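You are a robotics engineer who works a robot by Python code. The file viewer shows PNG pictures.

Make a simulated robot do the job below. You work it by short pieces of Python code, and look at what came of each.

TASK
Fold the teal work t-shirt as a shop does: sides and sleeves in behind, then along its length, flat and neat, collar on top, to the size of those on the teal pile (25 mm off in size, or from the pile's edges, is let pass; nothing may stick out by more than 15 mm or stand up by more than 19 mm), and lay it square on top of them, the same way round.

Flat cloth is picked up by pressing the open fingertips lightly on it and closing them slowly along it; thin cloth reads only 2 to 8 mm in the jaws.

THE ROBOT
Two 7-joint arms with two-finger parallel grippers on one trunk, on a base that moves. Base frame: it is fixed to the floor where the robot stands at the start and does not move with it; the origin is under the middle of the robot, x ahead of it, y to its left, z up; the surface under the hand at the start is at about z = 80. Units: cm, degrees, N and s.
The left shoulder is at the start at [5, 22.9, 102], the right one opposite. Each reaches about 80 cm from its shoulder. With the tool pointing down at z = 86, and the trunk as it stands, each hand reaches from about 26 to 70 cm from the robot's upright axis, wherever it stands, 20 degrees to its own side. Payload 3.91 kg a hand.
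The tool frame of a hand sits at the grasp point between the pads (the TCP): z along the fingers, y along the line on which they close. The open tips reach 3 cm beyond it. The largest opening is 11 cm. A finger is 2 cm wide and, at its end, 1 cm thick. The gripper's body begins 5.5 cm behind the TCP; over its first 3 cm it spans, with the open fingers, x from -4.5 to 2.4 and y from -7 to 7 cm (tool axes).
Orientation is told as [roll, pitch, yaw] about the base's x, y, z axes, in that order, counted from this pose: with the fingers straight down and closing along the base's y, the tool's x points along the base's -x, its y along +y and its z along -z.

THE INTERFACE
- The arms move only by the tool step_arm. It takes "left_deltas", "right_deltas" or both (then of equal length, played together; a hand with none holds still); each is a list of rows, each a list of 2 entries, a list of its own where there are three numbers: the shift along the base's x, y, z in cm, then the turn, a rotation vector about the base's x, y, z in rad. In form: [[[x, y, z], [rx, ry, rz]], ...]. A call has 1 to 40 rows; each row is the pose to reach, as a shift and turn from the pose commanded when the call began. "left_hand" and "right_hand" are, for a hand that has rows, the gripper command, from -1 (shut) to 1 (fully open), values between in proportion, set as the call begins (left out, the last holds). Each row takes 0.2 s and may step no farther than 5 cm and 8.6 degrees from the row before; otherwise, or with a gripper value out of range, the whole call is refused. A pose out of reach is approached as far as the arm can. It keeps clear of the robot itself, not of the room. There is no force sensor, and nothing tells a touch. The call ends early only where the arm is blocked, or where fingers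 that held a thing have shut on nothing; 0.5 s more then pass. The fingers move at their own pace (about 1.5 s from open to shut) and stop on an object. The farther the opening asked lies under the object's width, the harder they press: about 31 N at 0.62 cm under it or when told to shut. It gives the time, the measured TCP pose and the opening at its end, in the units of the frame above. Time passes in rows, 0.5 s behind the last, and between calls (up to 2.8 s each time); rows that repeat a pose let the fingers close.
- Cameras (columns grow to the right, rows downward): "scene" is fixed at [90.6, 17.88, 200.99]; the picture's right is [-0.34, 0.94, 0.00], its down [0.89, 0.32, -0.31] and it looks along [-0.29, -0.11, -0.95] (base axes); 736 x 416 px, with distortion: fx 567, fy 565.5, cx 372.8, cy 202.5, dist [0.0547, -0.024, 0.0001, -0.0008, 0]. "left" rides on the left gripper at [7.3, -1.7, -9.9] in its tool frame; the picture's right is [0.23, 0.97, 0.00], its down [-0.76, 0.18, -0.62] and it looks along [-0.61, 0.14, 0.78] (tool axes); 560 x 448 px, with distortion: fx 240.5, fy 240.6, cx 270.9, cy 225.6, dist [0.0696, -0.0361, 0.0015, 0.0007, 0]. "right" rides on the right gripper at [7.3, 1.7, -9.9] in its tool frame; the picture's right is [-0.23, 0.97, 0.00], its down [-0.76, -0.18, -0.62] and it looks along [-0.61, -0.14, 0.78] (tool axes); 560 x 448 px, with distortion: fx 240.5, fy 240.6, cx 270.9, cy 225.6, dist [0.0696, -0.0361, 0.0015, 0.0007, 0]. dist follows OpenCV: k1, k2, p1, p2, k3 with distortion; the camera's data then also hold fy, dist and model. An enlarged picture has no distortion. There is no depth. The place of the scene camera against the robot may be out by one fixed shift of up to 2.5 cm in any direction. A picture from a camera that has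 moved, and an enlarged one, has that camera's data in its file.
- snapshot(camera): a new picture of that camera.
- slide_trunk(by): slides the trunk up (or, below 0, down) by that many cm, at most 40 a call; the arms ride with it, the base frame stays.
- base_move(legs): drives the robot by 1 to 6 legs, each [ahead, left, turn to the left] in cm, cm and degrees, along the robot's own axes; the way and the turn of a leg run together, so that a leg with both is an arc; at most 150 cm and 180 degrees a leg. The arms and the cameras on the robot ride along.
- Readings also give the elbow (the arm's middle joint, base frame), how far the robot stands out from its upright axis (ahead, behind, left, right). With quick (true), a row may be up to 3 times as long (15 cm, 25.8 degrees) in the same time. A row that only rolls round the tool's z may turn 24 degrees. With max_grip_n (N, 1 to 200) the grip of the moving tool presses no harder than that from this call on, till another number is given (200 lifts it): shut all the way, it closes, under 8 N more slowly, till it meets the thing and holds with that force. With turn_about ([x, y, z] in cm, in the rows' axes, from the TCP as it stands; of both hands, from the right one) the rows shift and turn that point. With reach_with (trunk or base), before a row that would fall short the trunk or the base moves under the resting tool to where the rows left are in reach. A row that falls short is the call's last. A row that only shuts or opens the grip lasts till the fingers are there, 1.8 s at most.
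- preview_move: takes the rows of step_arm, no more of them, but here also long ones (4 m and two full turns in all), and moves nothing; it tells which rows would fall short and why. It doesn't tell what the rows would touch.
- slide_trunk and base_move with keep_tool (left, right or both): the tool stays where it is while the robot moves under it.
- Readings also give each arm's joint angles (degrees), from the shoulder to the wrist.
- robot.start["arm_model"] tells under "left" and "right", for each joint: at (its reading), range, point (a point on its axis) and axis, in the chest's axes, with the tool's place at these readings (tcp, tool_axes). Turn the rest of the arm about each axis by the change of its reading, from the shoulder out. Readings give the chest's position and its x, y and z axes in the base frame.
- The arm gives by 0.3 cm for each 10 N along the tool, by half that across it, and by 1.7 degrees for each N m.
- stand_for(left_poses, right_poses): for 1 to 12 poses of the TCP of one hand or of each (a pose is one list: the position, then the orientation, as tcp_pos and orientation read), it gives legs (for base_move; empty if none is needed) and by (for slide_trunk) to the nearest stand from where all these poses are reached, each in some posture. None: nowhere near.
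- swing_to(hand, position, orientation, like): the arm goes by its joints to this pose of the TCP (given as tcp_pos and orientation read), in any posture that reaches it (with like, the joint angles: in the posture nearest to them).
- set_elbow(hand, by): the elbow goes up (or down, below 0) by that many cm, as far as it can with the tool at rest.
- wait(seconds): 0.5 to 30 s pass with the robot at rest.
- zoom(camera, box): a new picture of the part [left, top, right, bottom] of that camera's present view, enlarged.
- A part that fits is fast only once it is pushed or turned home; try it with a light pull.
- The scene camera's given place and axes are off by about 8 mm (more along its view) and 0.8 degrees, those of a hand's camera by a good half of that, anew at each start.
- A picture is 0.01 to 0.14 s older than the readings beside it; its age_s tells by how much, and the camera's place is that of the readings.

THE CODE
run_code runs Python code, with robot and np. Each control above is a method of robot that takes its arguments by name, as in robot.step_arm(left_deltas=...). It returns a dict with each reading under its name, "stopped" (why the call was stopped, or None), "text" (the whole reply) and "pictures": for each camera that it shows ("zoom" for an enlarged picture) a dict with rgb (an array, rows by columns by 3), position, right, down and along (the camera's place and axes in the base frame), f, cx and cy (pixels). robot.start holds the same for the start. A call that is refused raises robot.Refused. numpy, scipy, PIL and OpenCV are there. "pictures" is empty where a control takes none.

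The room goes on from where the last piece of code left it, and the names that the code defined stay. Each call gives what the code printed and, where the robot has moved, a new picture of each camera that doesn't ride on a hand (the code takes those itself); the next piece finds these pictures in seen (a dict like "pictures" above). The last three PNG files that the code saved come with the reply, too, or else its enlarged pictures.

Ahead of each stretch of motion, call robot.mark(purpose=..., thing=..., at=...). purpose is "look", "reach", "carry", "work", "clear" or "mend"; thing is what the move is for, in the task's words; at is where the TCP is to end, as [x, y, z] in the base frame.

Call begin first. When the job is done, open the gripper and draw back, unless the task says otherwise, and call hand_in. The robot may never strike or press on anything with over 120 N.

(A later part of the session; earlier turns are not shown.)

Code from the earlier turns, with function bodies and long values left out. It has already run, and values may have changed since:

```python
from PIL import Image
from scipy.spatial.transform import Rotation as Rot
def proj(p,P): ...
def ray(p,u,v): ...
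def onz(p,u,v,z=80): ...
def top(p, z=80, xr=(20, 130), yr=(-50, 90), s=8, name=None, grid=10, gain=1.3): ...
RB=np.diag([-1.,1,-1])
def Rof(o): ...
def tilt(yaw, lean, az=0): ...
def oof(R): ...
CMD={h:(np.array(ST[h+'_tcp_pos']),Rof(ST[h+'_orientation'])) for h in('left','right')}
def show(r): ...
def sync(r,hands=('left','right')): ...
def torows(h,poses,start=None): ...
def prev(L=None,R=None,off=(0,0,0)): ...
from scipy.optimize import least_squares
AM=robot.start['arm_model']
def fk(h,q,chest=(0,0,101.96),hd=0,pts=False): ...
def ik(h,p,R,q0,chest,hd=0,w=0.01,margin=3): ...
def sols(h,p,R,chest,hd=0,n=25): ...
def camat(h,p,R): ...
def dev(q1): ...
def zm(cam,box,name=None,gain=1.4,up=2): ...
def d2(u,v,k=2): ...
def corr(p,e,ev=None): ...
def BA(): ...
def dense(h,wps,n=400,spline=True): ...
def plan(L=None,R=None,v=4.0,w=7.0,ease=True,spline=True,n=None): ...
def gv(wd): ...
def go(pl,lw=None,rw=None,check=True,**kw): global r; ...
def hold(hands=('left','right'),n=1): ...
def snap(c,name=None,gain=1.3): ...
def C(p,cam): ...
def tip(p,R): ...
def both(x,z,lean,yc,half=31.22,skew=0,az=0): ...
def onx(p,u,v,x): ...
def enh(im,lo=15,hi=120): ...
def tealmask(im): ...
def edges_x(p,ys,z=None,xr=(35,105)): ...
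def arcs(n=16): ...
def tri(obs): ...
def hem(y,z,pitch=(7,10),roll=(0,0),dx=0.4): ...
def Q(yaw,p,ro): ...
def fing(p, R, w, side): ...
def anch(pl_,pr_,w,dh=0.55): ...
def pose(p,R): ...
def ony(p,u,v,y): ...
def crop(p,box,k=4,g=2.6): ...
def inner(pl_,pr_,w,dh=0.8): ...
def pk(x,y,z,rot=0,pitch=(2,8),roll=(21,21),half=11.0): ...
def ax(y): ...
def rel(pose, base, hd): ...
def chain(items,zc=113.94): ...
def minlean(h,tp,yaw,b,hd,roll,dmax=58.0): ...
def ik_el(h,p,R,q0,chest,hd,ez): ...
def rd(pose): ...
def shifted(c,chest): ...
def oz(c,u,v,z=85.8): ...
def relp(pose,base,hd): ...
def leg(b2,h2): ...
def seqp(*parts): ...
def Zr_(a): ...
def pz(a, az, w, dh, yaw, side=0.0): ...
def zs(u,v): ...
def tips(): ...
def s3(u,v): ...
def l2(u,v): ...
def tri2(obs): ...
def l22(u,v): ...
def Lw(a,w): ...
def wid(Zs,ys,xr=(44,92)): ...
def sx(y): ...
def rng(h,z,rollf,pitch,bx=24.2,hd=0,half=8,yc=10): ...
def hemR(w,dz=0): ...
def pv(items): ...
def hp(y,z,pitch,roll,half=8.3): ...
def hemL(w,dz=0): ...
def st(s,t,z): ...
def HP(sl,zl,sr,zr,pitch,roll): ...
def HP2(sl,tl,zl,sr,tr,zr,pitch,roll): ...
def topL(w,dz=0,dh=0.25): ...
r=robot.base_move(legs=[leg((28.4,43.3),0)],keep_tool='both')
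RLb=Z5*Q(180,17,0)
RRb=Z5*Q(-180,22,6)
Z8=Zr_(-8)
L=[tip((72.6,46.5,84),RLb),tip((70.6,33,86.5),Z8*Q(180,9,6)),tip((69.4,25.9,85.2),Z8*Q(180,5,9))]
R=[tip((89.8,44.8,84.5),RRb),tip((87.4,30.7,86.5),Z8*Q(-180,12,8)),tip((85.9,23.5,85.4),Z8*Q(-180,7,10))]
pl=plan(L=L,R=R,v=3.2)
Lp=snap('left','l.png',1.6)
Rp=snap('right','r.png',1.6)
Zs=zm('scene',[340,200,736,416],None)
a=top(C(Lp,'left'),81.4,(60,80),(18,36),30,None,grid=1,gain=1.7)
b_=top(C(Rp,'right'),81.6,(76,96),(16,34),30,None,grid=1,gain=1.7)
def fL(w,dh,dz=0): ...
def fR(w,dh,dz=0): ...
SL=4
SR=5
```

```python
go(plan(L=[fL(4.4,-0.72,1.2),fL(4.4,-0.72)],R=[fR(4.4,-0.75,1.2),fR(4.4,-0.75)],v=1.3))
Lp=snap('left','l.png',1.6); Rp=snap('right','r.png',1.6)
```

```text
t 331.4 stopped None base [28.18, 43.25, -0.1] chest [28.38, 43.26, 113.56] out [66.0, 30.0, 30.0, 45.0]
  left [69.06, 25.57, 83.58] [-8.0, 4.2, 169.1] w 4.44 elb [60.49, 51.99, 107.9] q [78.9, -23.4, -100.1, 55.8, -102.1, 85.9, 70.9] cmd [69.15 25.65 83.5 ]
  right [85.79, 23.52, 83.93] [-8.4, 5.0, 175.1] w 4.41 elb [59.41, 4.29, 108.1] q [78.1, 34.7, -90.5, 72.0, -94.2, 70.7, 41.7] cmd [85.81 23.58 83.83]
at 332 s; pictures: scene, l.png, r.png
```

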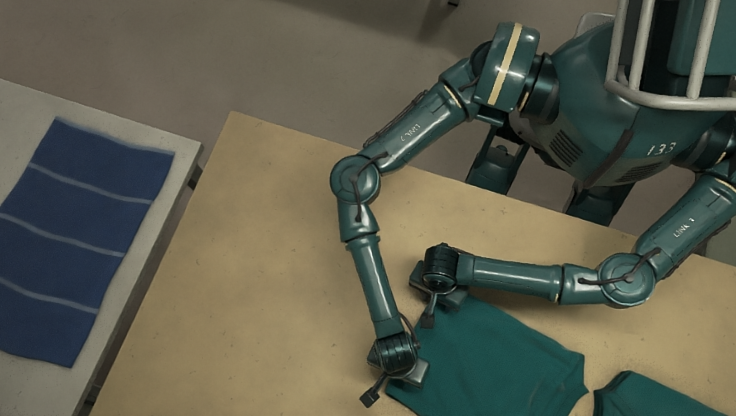

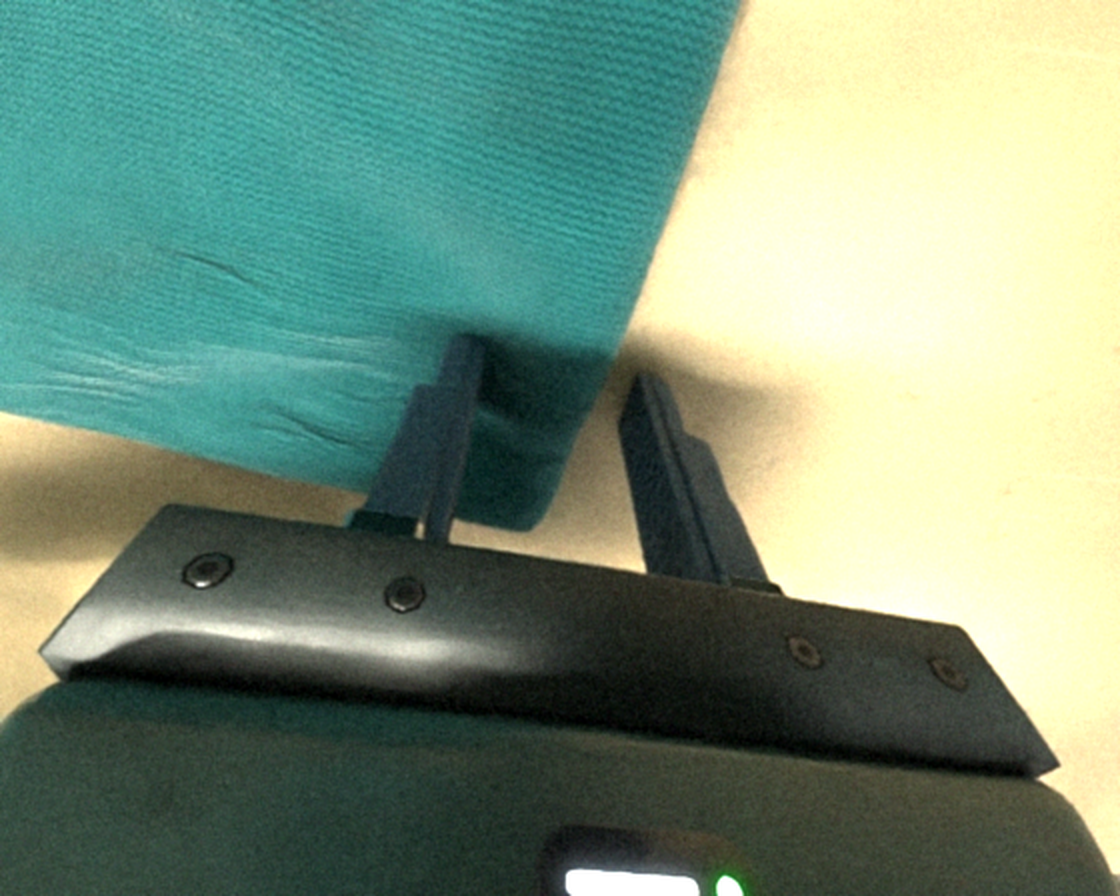

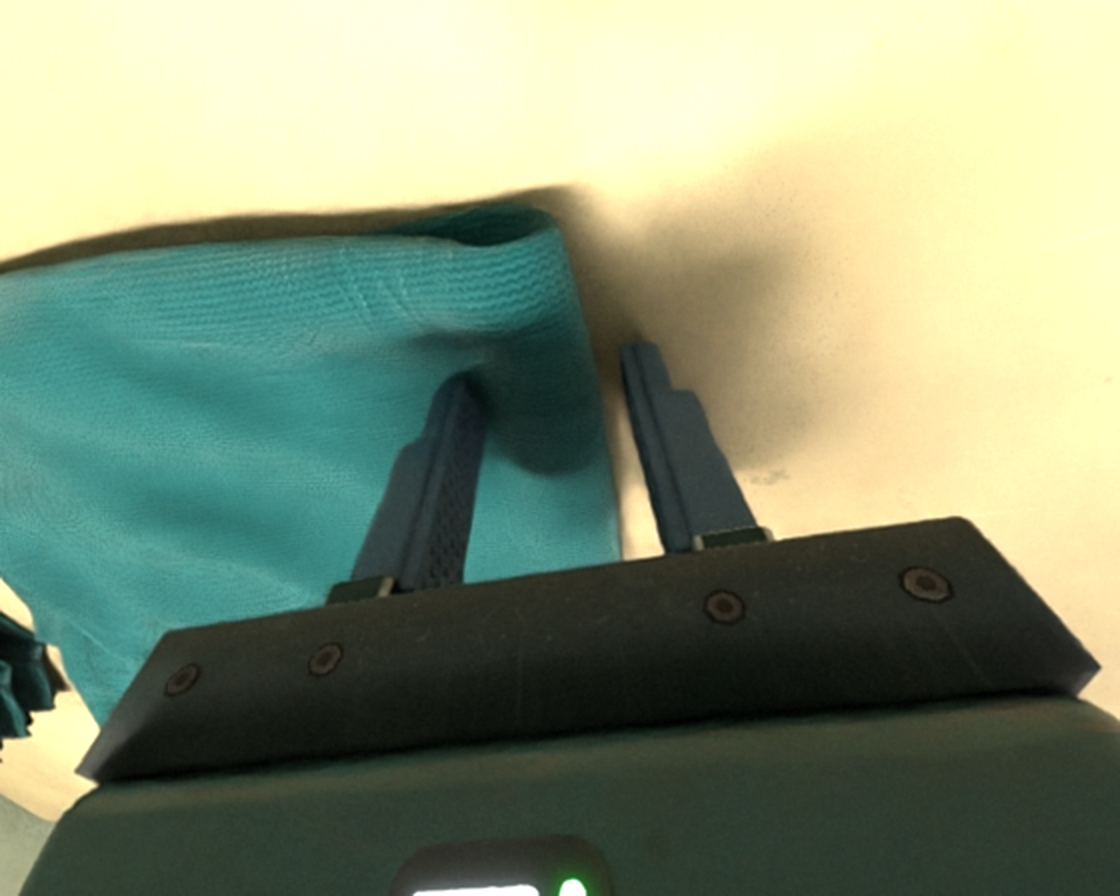

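```python
go(plan(L=[fL(2.5,-0.62,-0.1)],R=[fR(2.5,-0.64,-0.1)],n=2,ease=False),lw=2.5,rw=2.5)
go(plan(L=[fL(0.9,-0.33,-0.1)],R=[fR(0.9,-0.33,-0.1)],n=2,ease=False),lw=0,rw=0)
print(tips())
Lp=snap('left','l.png',1.6); Rp=snap('right','r.png',1.6)
```

```text
t 332.7 stopped None base [28.18, 43.25, -0.1] chest [28.37, 43.29, 113.63] out [66.0, 30.0, 30.0, 45.0]
  left [69.18, 26.39, 83.56] [-11.0, 4.0, 169.0] w 2.48 elb [60.2, 51.89, 106.9] q [76.5, -23.6, -97.4, 54.9, -106.7, 90.3, 70.0] cmd [69.3  26.44 83.43]
  right [85.82, 24.28, 83.89] [-11.1, 5.0, 174.9] w 2.31 elb [59.31, 4.31, 107.7] q [77.2, 34.8, -89.4, 71.9, -92.9, 69.2, 41.0] cmd [85.88 24.38 83.76]
t 333.8 stopped None base [28.18, 43.25, -0.1] chest [28.31, 43.26, 113.65] out [66.0, 30.0, 30.0, 45.0]
  left [69.32, 26.96, 84.05] [-11.3, 4.1, 168.9] w 0.63 elb [60.6, 52.5, 107.2] q [77.2, -22.3, -97.1, 56.8, -106.5, 91.0, 70.4] cmd [69.44 27.2  83.57]
  right [85.85, 25.09, 84.07] [-11.1, 5.2, 174.8] w 0.7 elb [59.61, 4.71, 107.78] q [77.3, 33.9, -89.5, 71.9, -93.2, 69.3, 42.0] cmd [85.94 25.16 83.92]
{'left': array([69.75, 27.73, 80.64]), 'right': array([86.24, 25.72, 80.99])}
at 334 s; pictures: scene, l.png, r.png
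```

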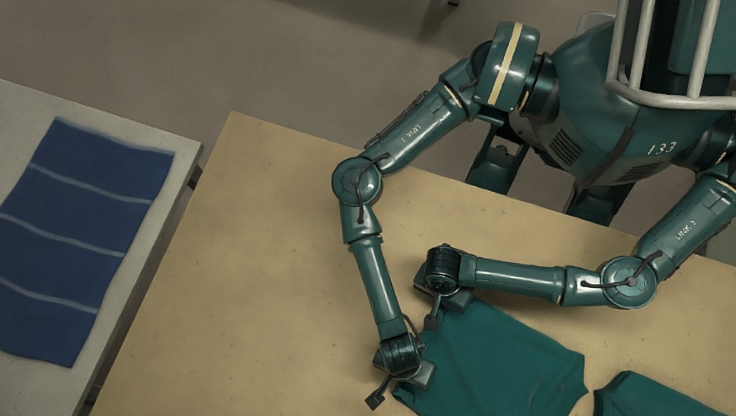

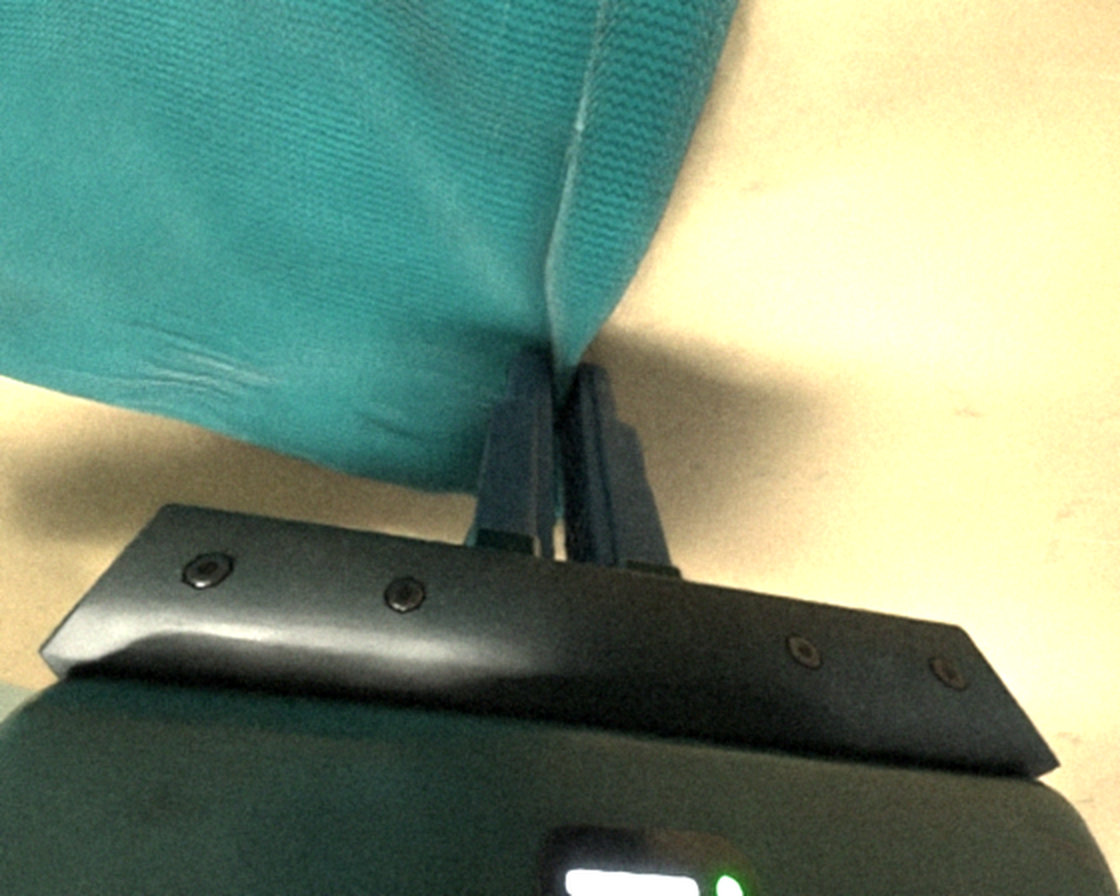

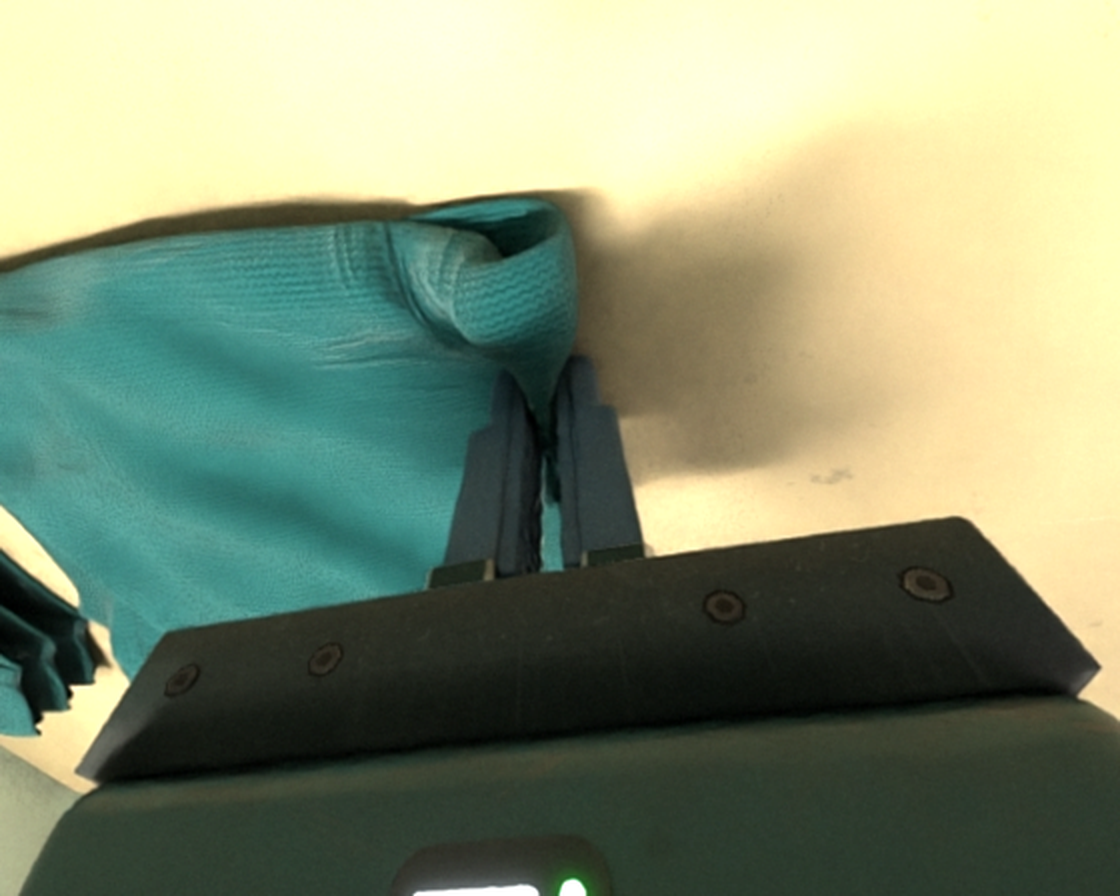

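```python
robot.mark(purpose='carry',thing='teal work t-shirt',at=[81.3,44,101])
def FP(y,z,pitch,roll,dx=0,rot=-5,half=8.35): return pk(ax(y)+dx,y,z,rot,pitch,roll,half)
W=[FP(27.2,82.4,(5,6),(9,10),dx=-0.8,rot=-6),FP(28.3,84.0,(6,8),(8,9),dx=0.6,rot=-4.5),FP(33,89.2,(9,12),(5,6),dx=0.5,rot=-4.8),FP(39,95.0,(13,16),(2,3),dx=0.2),FP(43.5,98.4,(15,19),(0,2))]
pl=plan(L=[w[0] for w in W],R=[w[1] for w in W],v=2.0); print(len(pl['left'])); go(pl)
Lp=snap('left','l.png',1.6); Rp=snap('right','r.png',1.6)
Zs=zm('scene',[400,240,680,416],'zs.png',gain=2.2,up=2)
```

```text
15
t 337.1 stopped None base [28.18, 43.25, -0.1] chest [28.4, 43.25, 113.64] out [66.0, 30.0, 36.0, 31.0]
  left [72.2, 44.37, 101.16] [0.1, 15.0, 174.9] w 0.59 elb [63.4, 74.3, 114.99] q [92.0, 18.9, -81.5, 104.6, -100.7, 95.8, 79.3] cmd [ 72.19  44.37 101.1 ]
  right [88.57, 42.59, 101.49] [-2.2, 18.8, 174.4] w 0.66 elb [64.2, 18.61, 116.99] q [96.2, 6.8, -89.0, 63.1, -100.8, 83.5, 62.0] cmd [ 88.62  42.69 101.43]
at 337 s; pictures: scene, l.png, r.png, zs.png
```

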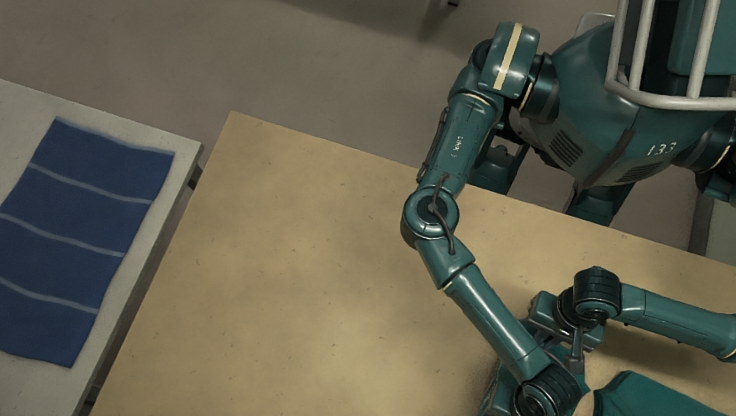

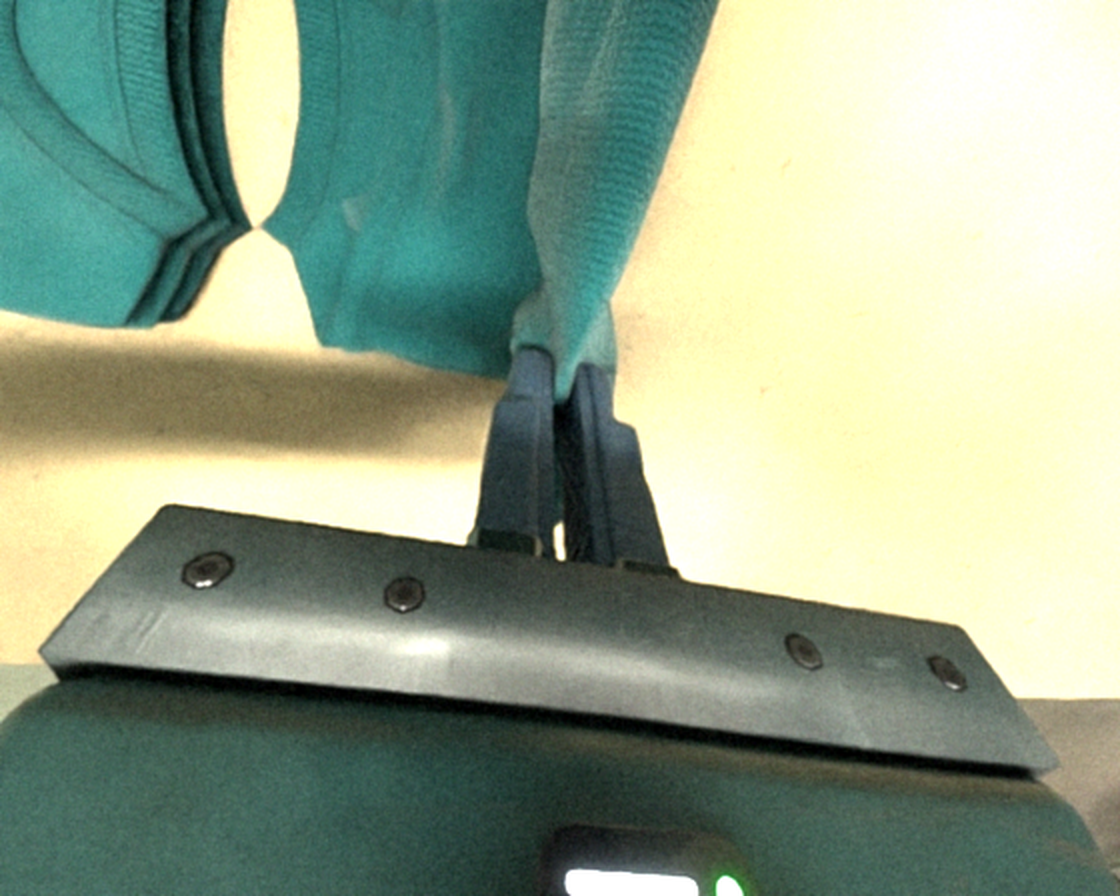

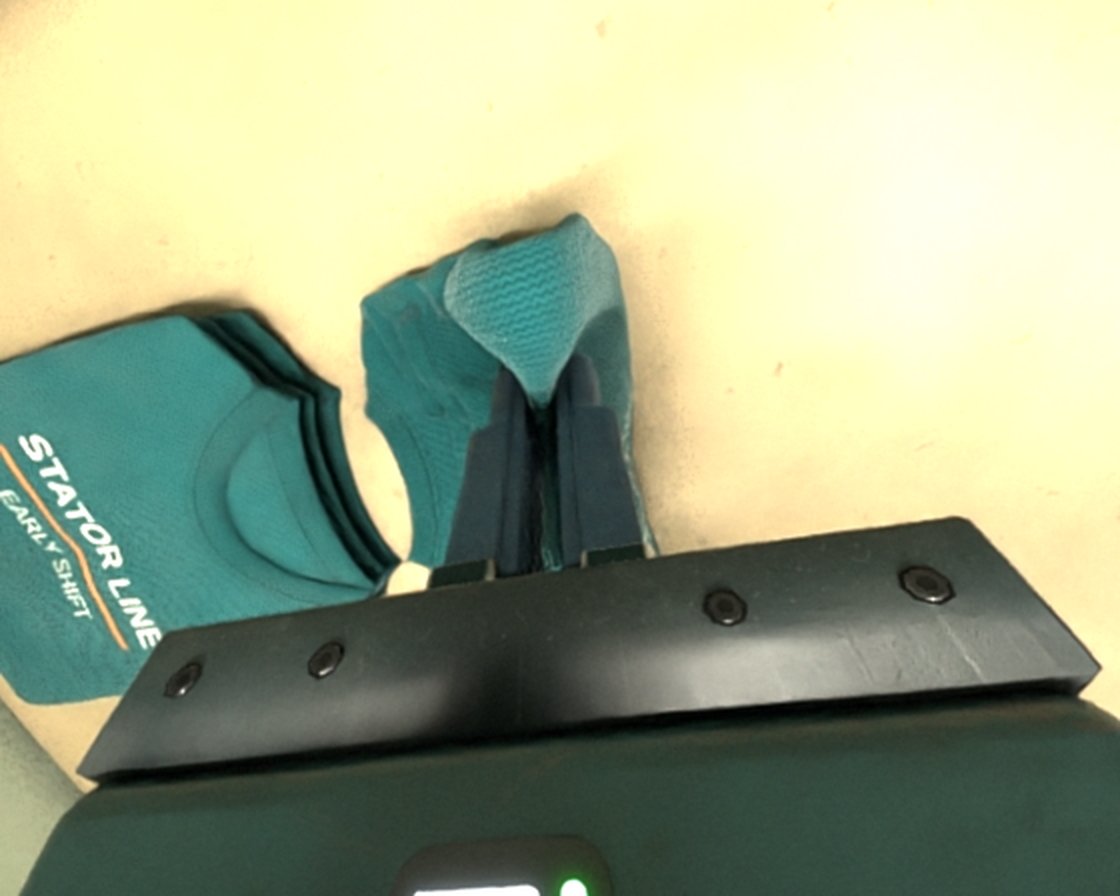

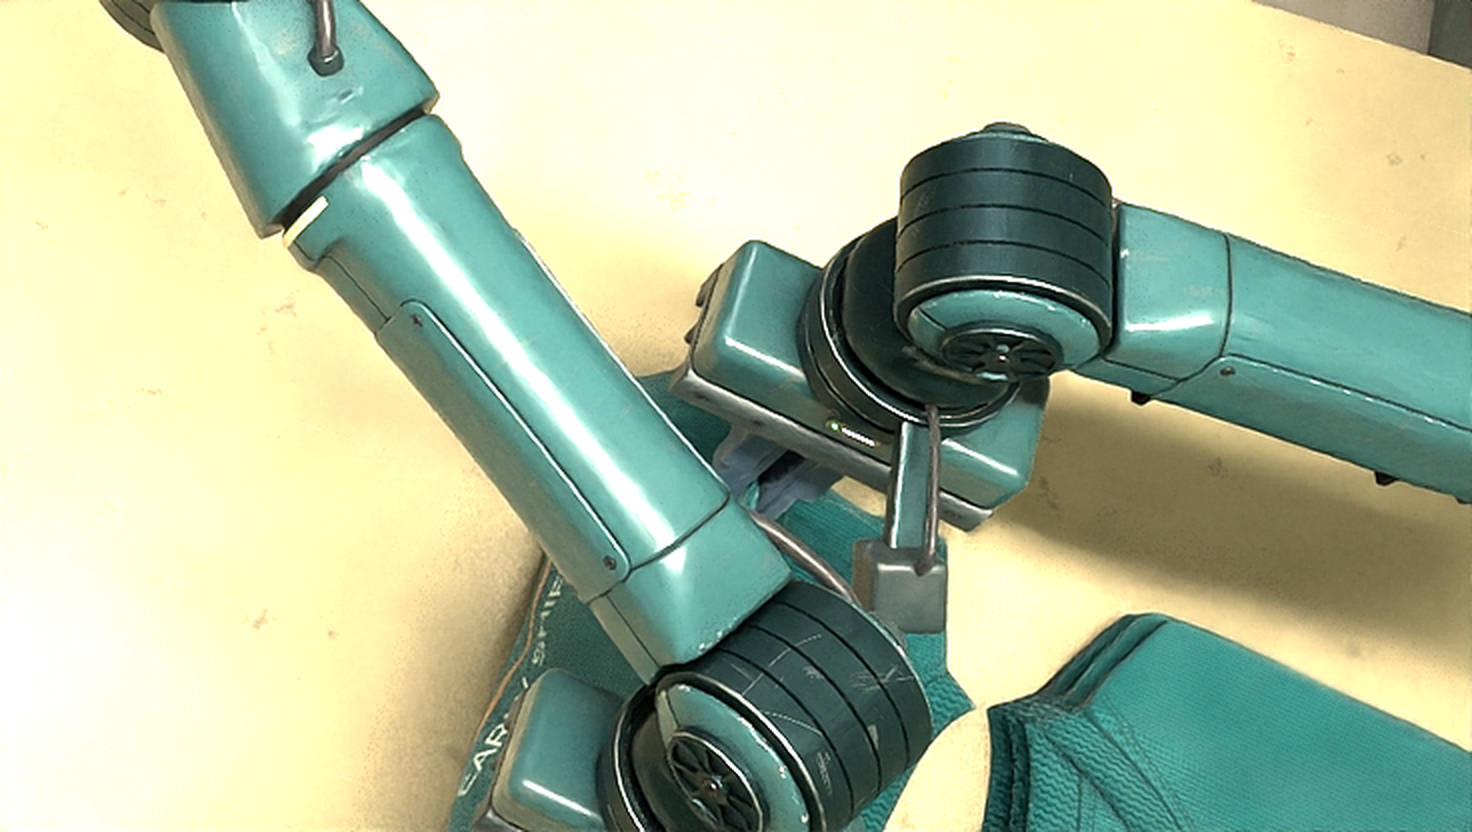

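```python
a=top(C(Rp,'right'),81.5,(64,102),(34,70),18,None,grid=2,gain=1.7); b_=top(C(Lp,'left'),81.5,(64,102),(34,70),18,None,grid=2,gain=1.7)
Image.fromarray(np.hstack([b_,a])).save('t.png')
Zr=zm('right',[170,90,340,230],'zr.png',gain=1.8,up=2)
```

```text
at 337 s; pictures: t.png, zr.png
```

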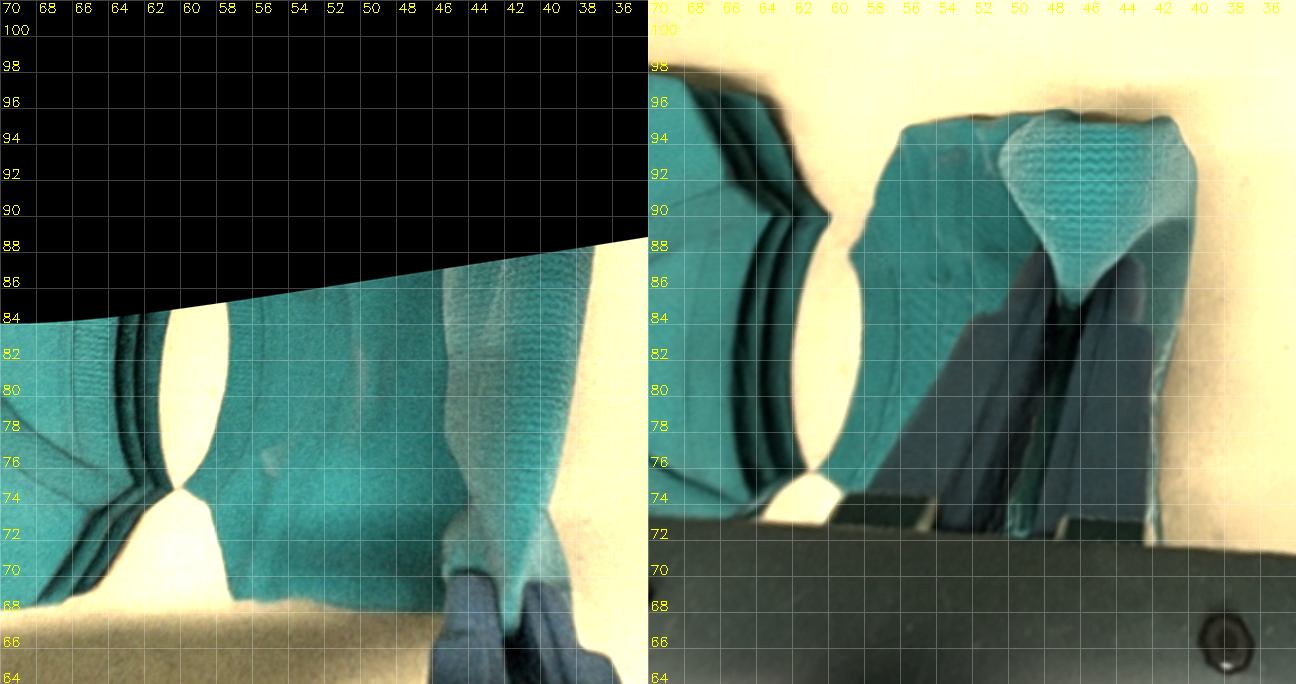

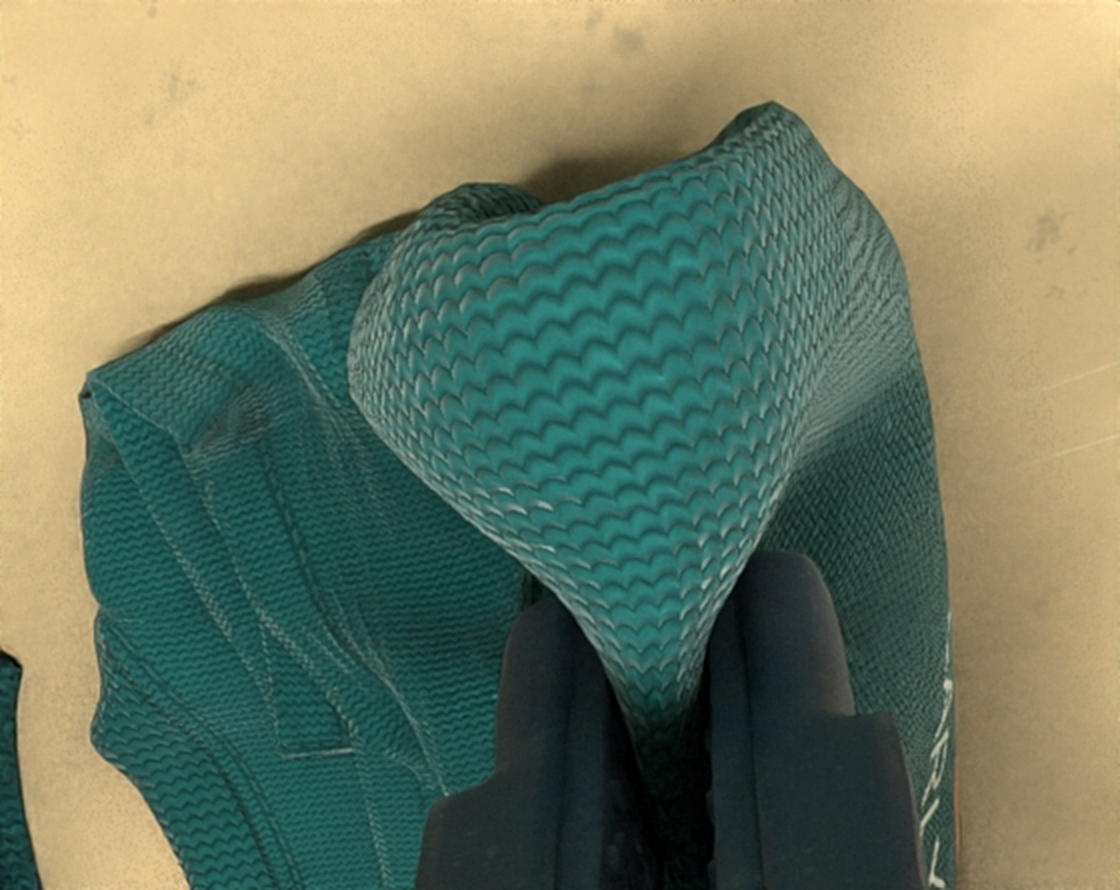

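```python
qL=np.array(r['left_joint angles']); qR=np.array(r['right_joint angles'])
def minroll(y,z,b,hd,pitches=(20,27,33)):
    o=[]
    for p in pitches:
        q=np.array([85,20,-95,60,-105,70,60.]); last=None
        for ro in range(30,-31,-3):
            P=FP(y,z,(p,p),(ro,ro))[1]
            q,ep,er=ik('right',P[0],P[1],q,np.array([b[0],b[1],113.6]),hd)
            if ep>0.1 or er>0.4 or q[3]<14: break
            last=ro
        o.append(last)
    return o
for b,hd in(((28.4,62),0),((27.5,64),6),((26.8,66),11)):
    print(b,hd,[(y,minroll(y,90,b,hd)) for y in(60,68,76)])
    P=FP(43.5,98.4,(15,19),(0,2)); chain([(P,b,hd)])
for b,hd in(((24.6,72.6),22.3),((25.2,75),20),((24.0,75),27),((26,76),15)):
    print(b,hd,[(y,minroll(y,88,b,hd)) for y in(84,92.5,96)])
    for y in(70,76,93):
        P=FP(y,88.5,(20,27),(-5,0))[0]
        print('   left',y,[ik_el('left',P[0],P[1],qL,np.array([b[0],b[1],113.6]),hd,ez)[1:] for ez in(115,125,132)])
```

```text
(28.4, 62) 0 [(60, [-30, -30, -30]), (68, [-9, -15, -21]), (76, [15, 9, 6])]
b [28.4 62. ]   0.0 | l [ 72.  44. 101.] e 0.0 0.0 q [  94  -16  -84   68 -103   93   78] elb [ 63.  74. 116.] | r [ 89.  43. 101.] e 0.0 0.0 q [  95   35  -89   80 -100   82   51] elb [ 60.  23. 116.] 
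(27.5, 64) 6 [(60, [-30, -30, -30]), (68, [-24, -30, -30]), (76, [0, -6, -12])]
b [27.5 64. ]   6.0 | l [ 72.  44. 101.] e 2.8 3.4 q [ 99 -20 -90  66 -96  84  75] elb [ 59.  78. 119.] | r [ 89.  43. 101.] e 0.0 0.0 q [  96   46  -89   84 -100   82   50] elb [ 60.  23. 116.] 
(26.8, 66) 11 [(60, [-30, -30, -30]), (68, [-30, -30, -30]), (76, [-12, -18, -27])]
b [26.8 66. ]  11.0 | l [ 72.  44. 101.] e 6.5 7.7 q [ 99 -20 -90  70 -96  78  74] elb [ 57.  83. 119.] | r [ 89.  43. 101.] e 0.0 0.0 q [  96   56  -89   88 -100   82   48] elb [ 59.  24. 116.] 
(24.6, 72.6) 22.3 [(84, [-18, -24, -30]), (92.5, [6, 0, -6]), (96, [18, 12, 6])]
   left 70 [(array([ 51.5,  97.7, 115. ]), np.float64(0.0)), (array([ 50.7,  94.8, 121. ]), np.float64(0.08)), (array([ 50.6,  94.8, 121.3]), np.float64(0.21))]
   left 76 [(array([ 50.7, 102.8, 115. ]), np.float64(0.0)), (array([ 49.4,  96.1, 125. ]), np.float64(0.0)), (array([ 49. ,  94.5, 126.1]), np.float64(0.08))]
   left 93 [(array([ 46. , 113.4, 115. ]), np.float64(0.0)), (array([ 47. , 107.2, 125. ]), np.float64(0.0)), (array([ 47.2, 105.4, 126.3]), np.float64(0.05))]
(25.2, 75) 20 [(84, [-21, -30, -30]), (92.5, [3, -3, -9]), (96, [12, 6, 0])]
   left 70 [(array([ 53.1,  98.7, 115. ]), np.float64(0.0)), (array([ 52.2,  96.2, 120.7]), np.float64(0.09)), (array([ 52.2,  96.2, 121. ]), np.float64(0.23))]
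   left 76 [(array([ 52.5, 104. , 115. ]), np.float64(0.0)), (array([ 51. ,  97.6, 125. ]), np.float64(0.0)), (array([ 50.3,  95.8, 126.3]), np.float64(0.07))]
   left 93 [(array([ 47.8, 115.6, 115. ]), np.float64(0.0)), (array([ 48.5, 109.9, 125. ]), np.float64(0.0)), (array([ 48.6, 106.9, 127.2]), np.float64(0.04))]
(24.0, 75) 27 [(84, [-30, -30, -30]), (92.5, [-6, -12, -18]), (96, [6, -3, -6])]
   left 70 [(array([ 48.9,  99.4, 110.2]), np.float64(1.7)), (array([ 49. ,  99.4, 111.4]), np.float64(1.76)), (array([ 49. ,  99.5, 112.2]), np.float64(1.82))]
   left 76 [(array([ 48.9, 101.2, 115. ]), np.float64(0.0)), (array([ 48.5,  99.4, 119.3]), np.float64(0.13)), (array([ 48.5,  99.4, 119.7]), np.float64(0.27))]
   left 93 [(array([ 45.4, 112.4, 115. ]), np.float64(0.0)), (array([ 46.1, 104.8, 125. ]), np.float64(0.0)), (array([ 46. , 104.4, 125.3]), np.float64(0.07))]
(26, 76) 15 [(84, [-18, -27, -30]), (92.5, [6, 0, -6]), (96, [15, 9, 3])]
   left 70 [(array([ 55.9, 100.1, 115. ]), np.float64(0.0)), (array([ 53.6,  94.6, 124.5]), np.float64(0.01)), (array([ 53.5,  94.6, 124.7]), np.float64(0.11))]
   left 76 [(array([ 55.3, 105.6, 115. ]), np.float64(0.0)), (array([ 53.8, 100. , 125. ]), np.float64(0.0)), (array([ 51.6,  94.4, 128.7]), np.float64(0.04))]
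   left 93 [(array([ 49.9, 117.8, 115. ]), np.float64(0.0)), (array([ 50.6, 112.7, 125. ]), np.float64(0.0)), (array([ 50.6, 109.1, 128.1]), np.float64(0.03))]
at 337 s; pictures: none, as the robot has not moved
```

```python
from scipy.optimize import minimize
def xmax(y,hd):
    a=np.radians(hd-2.7); return 40.6-(y-55)*0.048-(10.7*np.cos(a)+12.7*abs(np.sin(a)))-0.6
def ik_miny(P,b,hd,zc,q0):
    T=P[1].as_matrix()@RB; lo,hi=np.array(AM['left']['range']).T; ch=np.array([b[0],b[1],zc])
    def f(q):
        pp,A,P_=fk('left',q,ch,hd,True)
        return np.r_[(pp-P[0])*6,Rot.from_matrix(A@T.T).as_rotvec()*180,0.12*(P_[3][1]-80),0.001*(q-q0)]
    s=least_squares(f,np.clip(q0,lo+4.1,hi-4.1),bounds=(lo+4,hi-4)); pp,A,P_=fk('left',s.x,ch,hd,True)
    return s.x.round(0),P_[3].round(1),float(np.linalg.norm(pp-P[0]).round(2))
q0=np.array([110,10,-120,80,-90,60,70.])
for by,hd in((70,22),(72.6,22.3),(70,30),(73,30),(68,38),(72,38)):
    b=(xmax(by,hd),by)
    print('base',np.round(b,1),hd,'right min roll',[(y,minroll(y,88,b,hd)) for y in(92.7,96)])
    for ro in(-8,5,20):
        P=FP(93,88.3,(22,27),(ro,0))[0]
        print('   left roll',ro,ik_miny(P,b,hd,113.6,q0),'| ez115',ik_el('left',P[0],P[1],qL,np.array([b[0],b[1],113.6]),hd,115)[1])
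```

```text
base [25. 70.] 22 right min roll [(92.7, [12, 6, 3]), (96, [24, 18, 12])]
   left roll -8 (array([ 116.,    7., -143.,   82.,  -48.,   29.,   22.]), array([ 46.5, 106.2, 125.7]), 0.01) | ez115 [ 44.7 113.2 115. ]
   left roll 5 (array([ 118.,    1., -143.,   83.,  -69.,   34.,   41.]), array([ 47.4, 103.1, 126.6]), 0.01) | ez115 [ 46.2 111.3 115. ]
   left roll 20 (array([ 118.,   -6., -143.,   83.,  -83.,   44.,   54.]), array([ 48.6,  99.2, 126.5]), 0.01) | ez115 [ 48.1 108.3 115. ]
base [24.8 72.6] 22.3 right min roll [(92.7, [6, 0, -6]), (96, [15, 9, 6])]
   left roll -8 (array([ 116.,    3., -143.,   81.,  -48.,   28.,   25.]), array([ 47. , 106.9, 126. ]), 0.01) | ez115 [ 45.5 114.4 115. ]
   left roll 5 (array([ 118.,   -3., -143.,   82.,  -67.,   34.,   43.]), array([ 47.7, 103.5, 126.8]), 0.01) | ez115 [ 47.  112.2 115. ]
   left roll 20 (array([ 118.,  -11., -143.,   81.,  -80.,   44.,   55.]), array([ 48.7,  99.5, 126.5]), 0.01) | ez115 [ 48.8 108.9 115. ]
base [23.9 70. ] 30 right min roll [(92.7, [3, -3, -9]), (96, [12, 6, 3])]
   left roll -8 (array([ 112.,   -6., -143.,   67.,  -33.,   33.,    8.]), array([ 44.2, 103. , 123.7]), 0.01) | ez115 [ 42.7 109.5 115. ]
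   left roll 5 (array([ 114.,  -11., -143.,   70.,  -54.,   35.,   27.]), array([ 44.8, 100.2, 124.7]), 0.01) | ez115 [ 43.7 107.8 115. ]
   left roll 20 (array([ 115.,  -18., -143.,   70.,  -73.,   43.,   42.]), array([ 45.6,  96.8, 124.4]), 0.01) | ez115 [ 45.2 104.9 115. ]
base [23.8 73. ] 30 right min roll [(92.7, [-3, -12, -15]), (96, [6, 0, -6])]
   left roll -8 (array([ 113.,  -10., -143.,   67.,  -33.,   32.,   11.]), array([ 44.6, 104.1, 124. ]), 0.01) | ez115 [ 43.4 111.1 115. ]
   left roll 5 (array([ 115.,  -15., -143.,   69.,  -53.,   35.,   29.]), array([ 45.1, 101.1, 124.7]), 0.01) | ez115 [ 44.5 109.  115. ]
   left roll 20 (array([ 113.,  -19., -138.,   68.,  -77.,   48.,   45.]), array([ 45.9,  99.1, 123.4]), 0.0) | ez115 [ 45.9 105.8 115. ]
base [23.3 68. ] 38 right min roll [(92.7, [-3, -9, -12]), (96, [6, 0, -3])]
   left roll -8 (array([ 106.,  -16., -143.,   50.,  -25.,   42.,   -4.]), array([ 41.8,  99.1, 120.3]), 0.01) | ez115 [ 40.7 103.5 115. ]
   left roll 5 (array([ 108.,  -19., -140.,   54.,  -48.,   41.,   14.]), array([ 42.1,  97.4, 121.2]), 0.0) | ez115 [ 41.2 102.4 115. ]
   left roll 20 (array([ 103.,  -19., -128.,   56.,  -85.,   53.,   32.]), array([ 42.6,  97.4, 119. ]), 0.0) | ez115 [ 42.2 100.  115. ]
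base [23.1 72. ] 38 right min roll [(92.7, [-12, -18, -24]), (96, [-3, -9, -15])]
   left roll -8 (array([ 106.,  -19., -140.,   51.,  -30.,   41.,    3.]), array([ 42.1, 101.5, 120.3]), 0.0) | ez115 [ 41.3 105.8 115. ]
   left roll 5 (array([ 104.,  -19., -129.,   54.,  -65.,   47.,   23.]), array([ 42.3, 101.4, 119.4]), 0.0) | ez115 [ 41.9 104.2 115. ]
   left roll 20 (array([  69.,  -19.,  -69.,   54., -149.,   85.,   19.]), array([ 41.5, 100.4, 103.7]), 0.0) | ez115 [ 42.9 101.3 115. ]
at 337 s; pictures: none, as the robot has not moved
```

```python
robot.mark(purpose='carry',thing='teal work t-shirt',at=[82.5,59,99])
W=[FP(48.5,102.4,(17,21),(0,5)),FP(52,102.2,(19,23),(1,9)),FP(56,99.8,(21,26),(3,14)),FP(59.3,96.3,(22,27),(5,18))]
pl=plan(L=[w[0] for w in W],R=[w[1] for w in W],v=1.9); print(len(pl['left'])); go(pl)
Lp=snap('left','l.png',1.6); Rp=snap('right','r.png',1.6)
Zs=zm('scene',[430,260,700,416],'zs.png',gain=2.2,up=2)
```

```text
13
t 340.2 stopped None base [28.18, 43.25, -0.1] chest [28.4, 43.26, 113.64] out [65.0, 30.0, 50.0, 30.0]
  left [73.18, 59.9, 98.85] [-5.5, 21.9, 172.8] w 0.59 elb [56.21, 87.19, 113.19] q [88.2, 46.4, -82.4, 121.2, -110.2, 92.6, 67.1] cmd [73.21 59.95 98.87]
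  right [89.52, 57.78, 99.01] [-20.1, 25.5, 166.0] w 0.66 elb [63.3, 28.58, 114.31] q [91.2, -11.8, -88.8, 47.3, -108.2, 64.9, 72.4] cmd [89.55 57.8  99.04]
at 340 s; pictures: scene, l.png, r.png, zs.png
```

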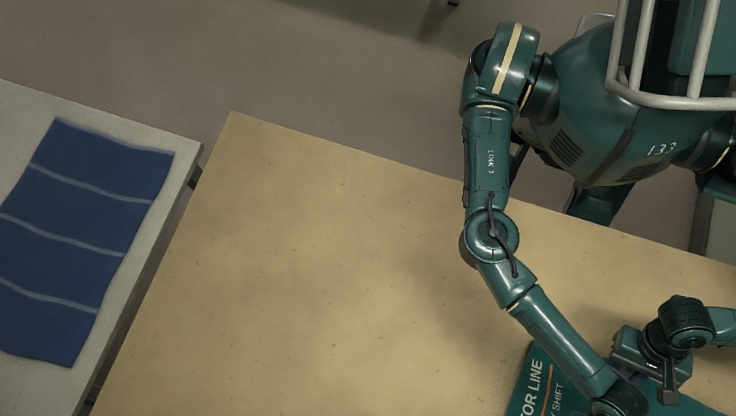

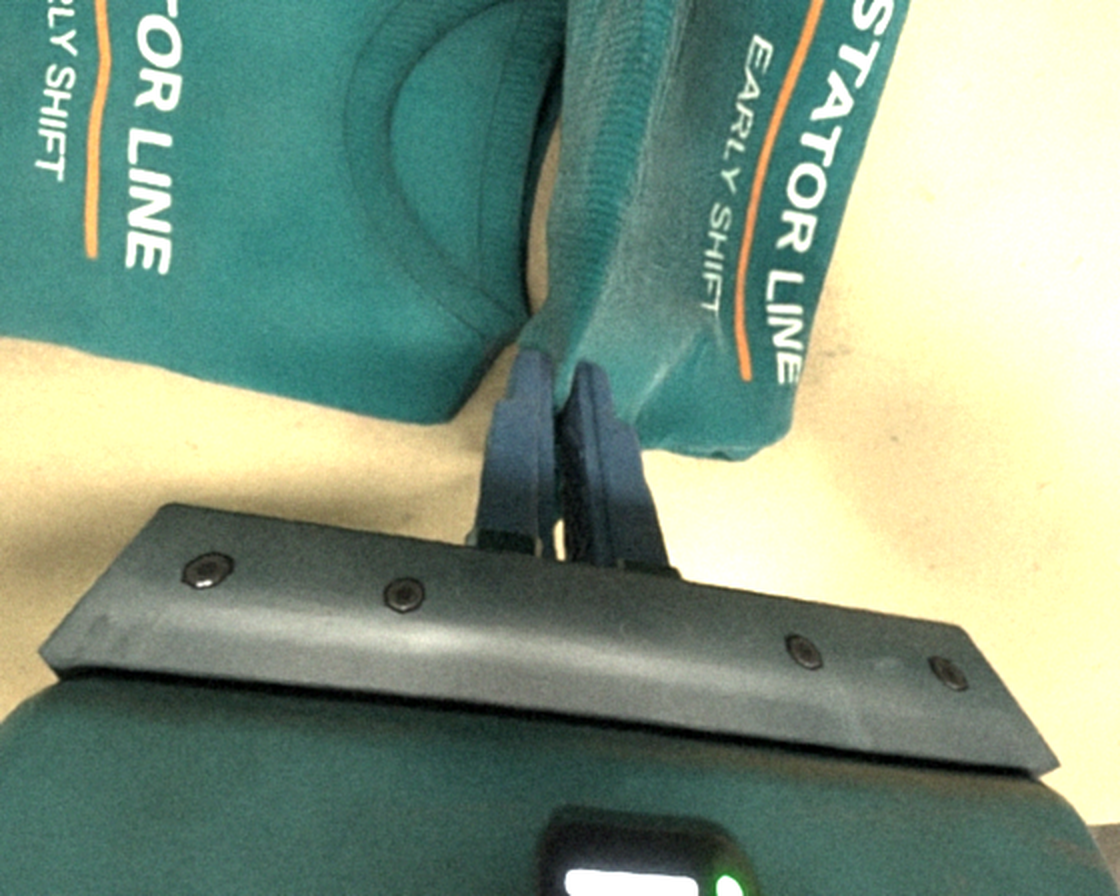

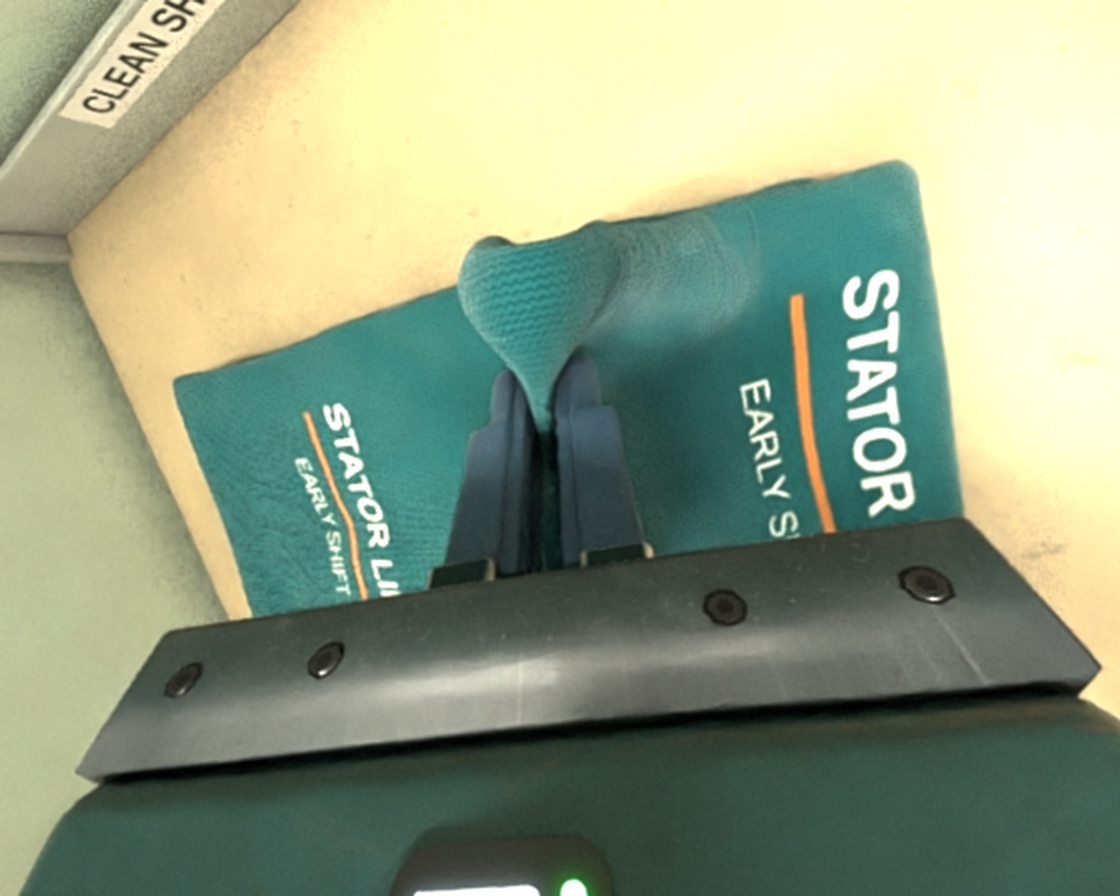

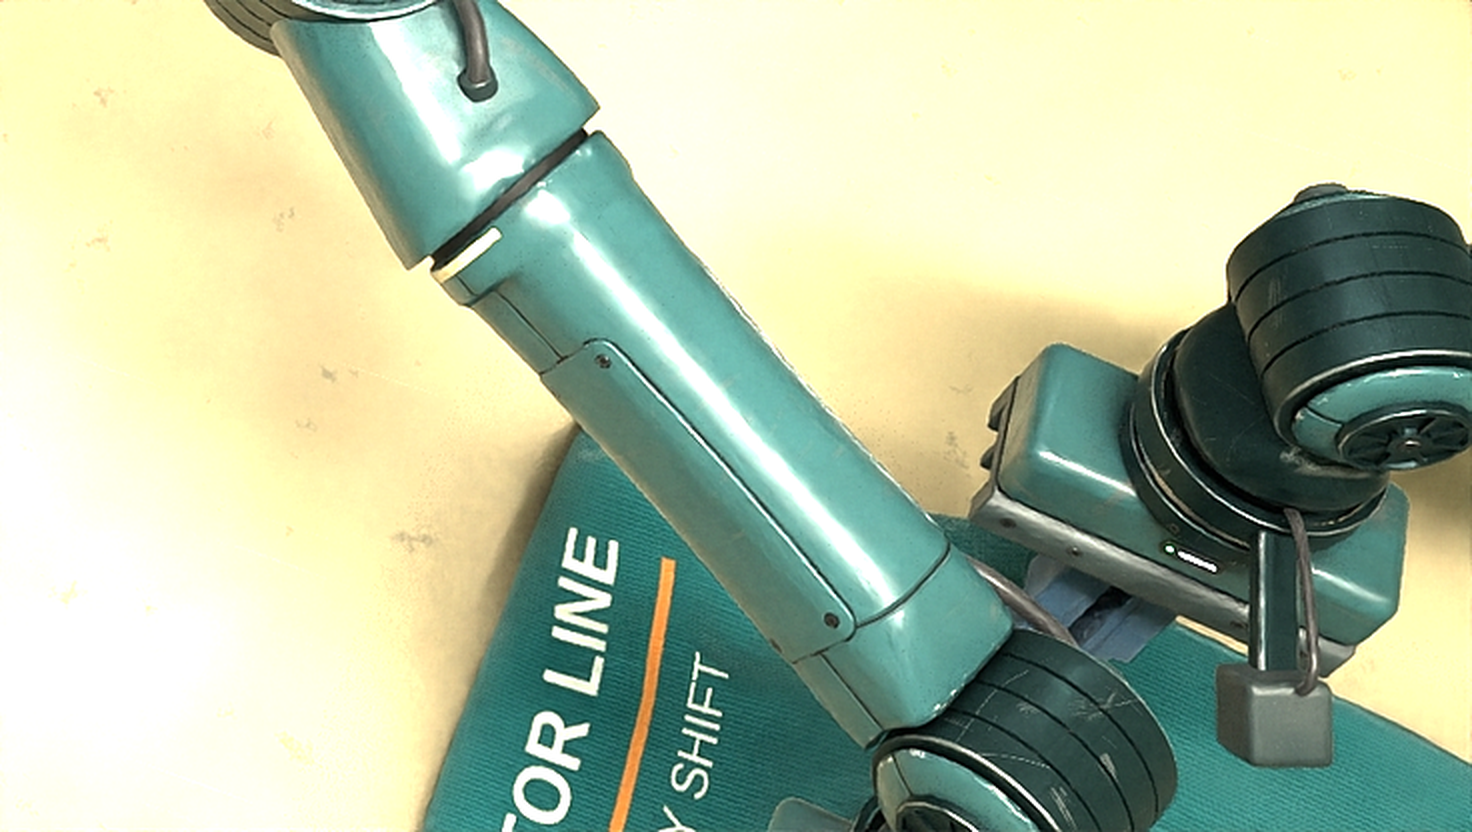

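```python
P=(CMD['left'],CMD['right'])
chain([(P,(28.3,50),3.8),(P,(27.7,58),8.4),(P,(26.5,65.5),13),(FP(66,90.3,(22,26),(-10,-8)),(26.5,65.5),13),(FP(73,89.8,(22,27),(-12,-12)),(26.5,65.5),13),(FP(80,89.5,(22,27),(-12,-10)),(26.5,65.5),13)],zc=113.6)
print(xmax(65.5,13),xmax(54.5,6.5),leg((26.5,65.5),13))
cr=C(Rp,'right')
print('wall foot',[onz(cr,*l2(*uv),80.35).round(1) for uv in((72,262),(150,450),(228,610))])
a=top(cr,85.5,(64,102),(36,72),18,None,grid=2,gain=1.7); b_=top(C(Lp,'left'),85.5,(64,102),(36,72),18,None,grid=2,gain=1.7)
Image.fromarray(np.hstack([b_,a])).save('t.png')
```

```text
b [28.3 50. ]   3.8 | l [73. 60. 99.] e 0.0 0.0 q [  89   29  -84  113 -111   94   72] elb [ 59.  88. 113.] | r [90. 58. 99.] e 0.0 0.0 q [  92    8  -89   69 -110   67   78] elb [ 66.  27. 114.] 
b [27.7 58. ]   8.4 | l [73. 60. 99.] e 0.0 0.0 q [  90    8  -85   98 -112   94   74] elb [ 60.  88. 114.] | r [90. 58. 99.] e 0.0 0.0 q [  92   29  -89   85 -110   67   78] elb [ 66.  27. 114.] 
b [26.5 65.5]  13.0 | l [73. 60. 99.] e 0.0 0.0 q [  91  -12  -85   78 -113   92   70] elb [ 57.  88. 114.] | r [90. 58. 99.] e 0.0 0.0 q [  91   47  -89   93 -108   65   72] elb [ 63.  29. 114.] 
b [26.5 65.5]  13.0 | l [74. 67. 93.] e 0.0 0.0 q [  80    9  -84   94 -116   77   69] elb [ 55.  99. 108.] | r [90. 66. 93.] e 0.0 0.0 q [  91   19  -99   71 -113   81   72] elb [ 68.  43. 114.] 
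b [26.5 65.5]  13.0 | l [74. 74. 92.] e 0.0 0.0 q [  78   21  -83   98 -114   73   62] elb [ 52. 105. 108.] | r [91. 73. 93.] e 0.0 0.0 q [  90    2 -100   51 -113   82   68] elb [ 67.  52. 113.] 
b [26.5 65.5]  13.0 | l [75. 81. 92.] e 0.0 0.0 q [  77   31  -81  100 -110   71   53] elb [ 49. 109. 108.] | r [91. 80. 92.] e 0.1 0.1 q [  87  -18  -98   17 -112   77   56] elb [ 62.  62. 112.] 
26.697641962133467 28.505845754195065 [0.61, 22.36, 13.1]
wall foot [array([115.2, 112.8,  80.4]), array([ 95.3, 113.2,  80.4]), array([ 76.1, 111.4,  80.4])]
at 340 s; pictures: t.png
```

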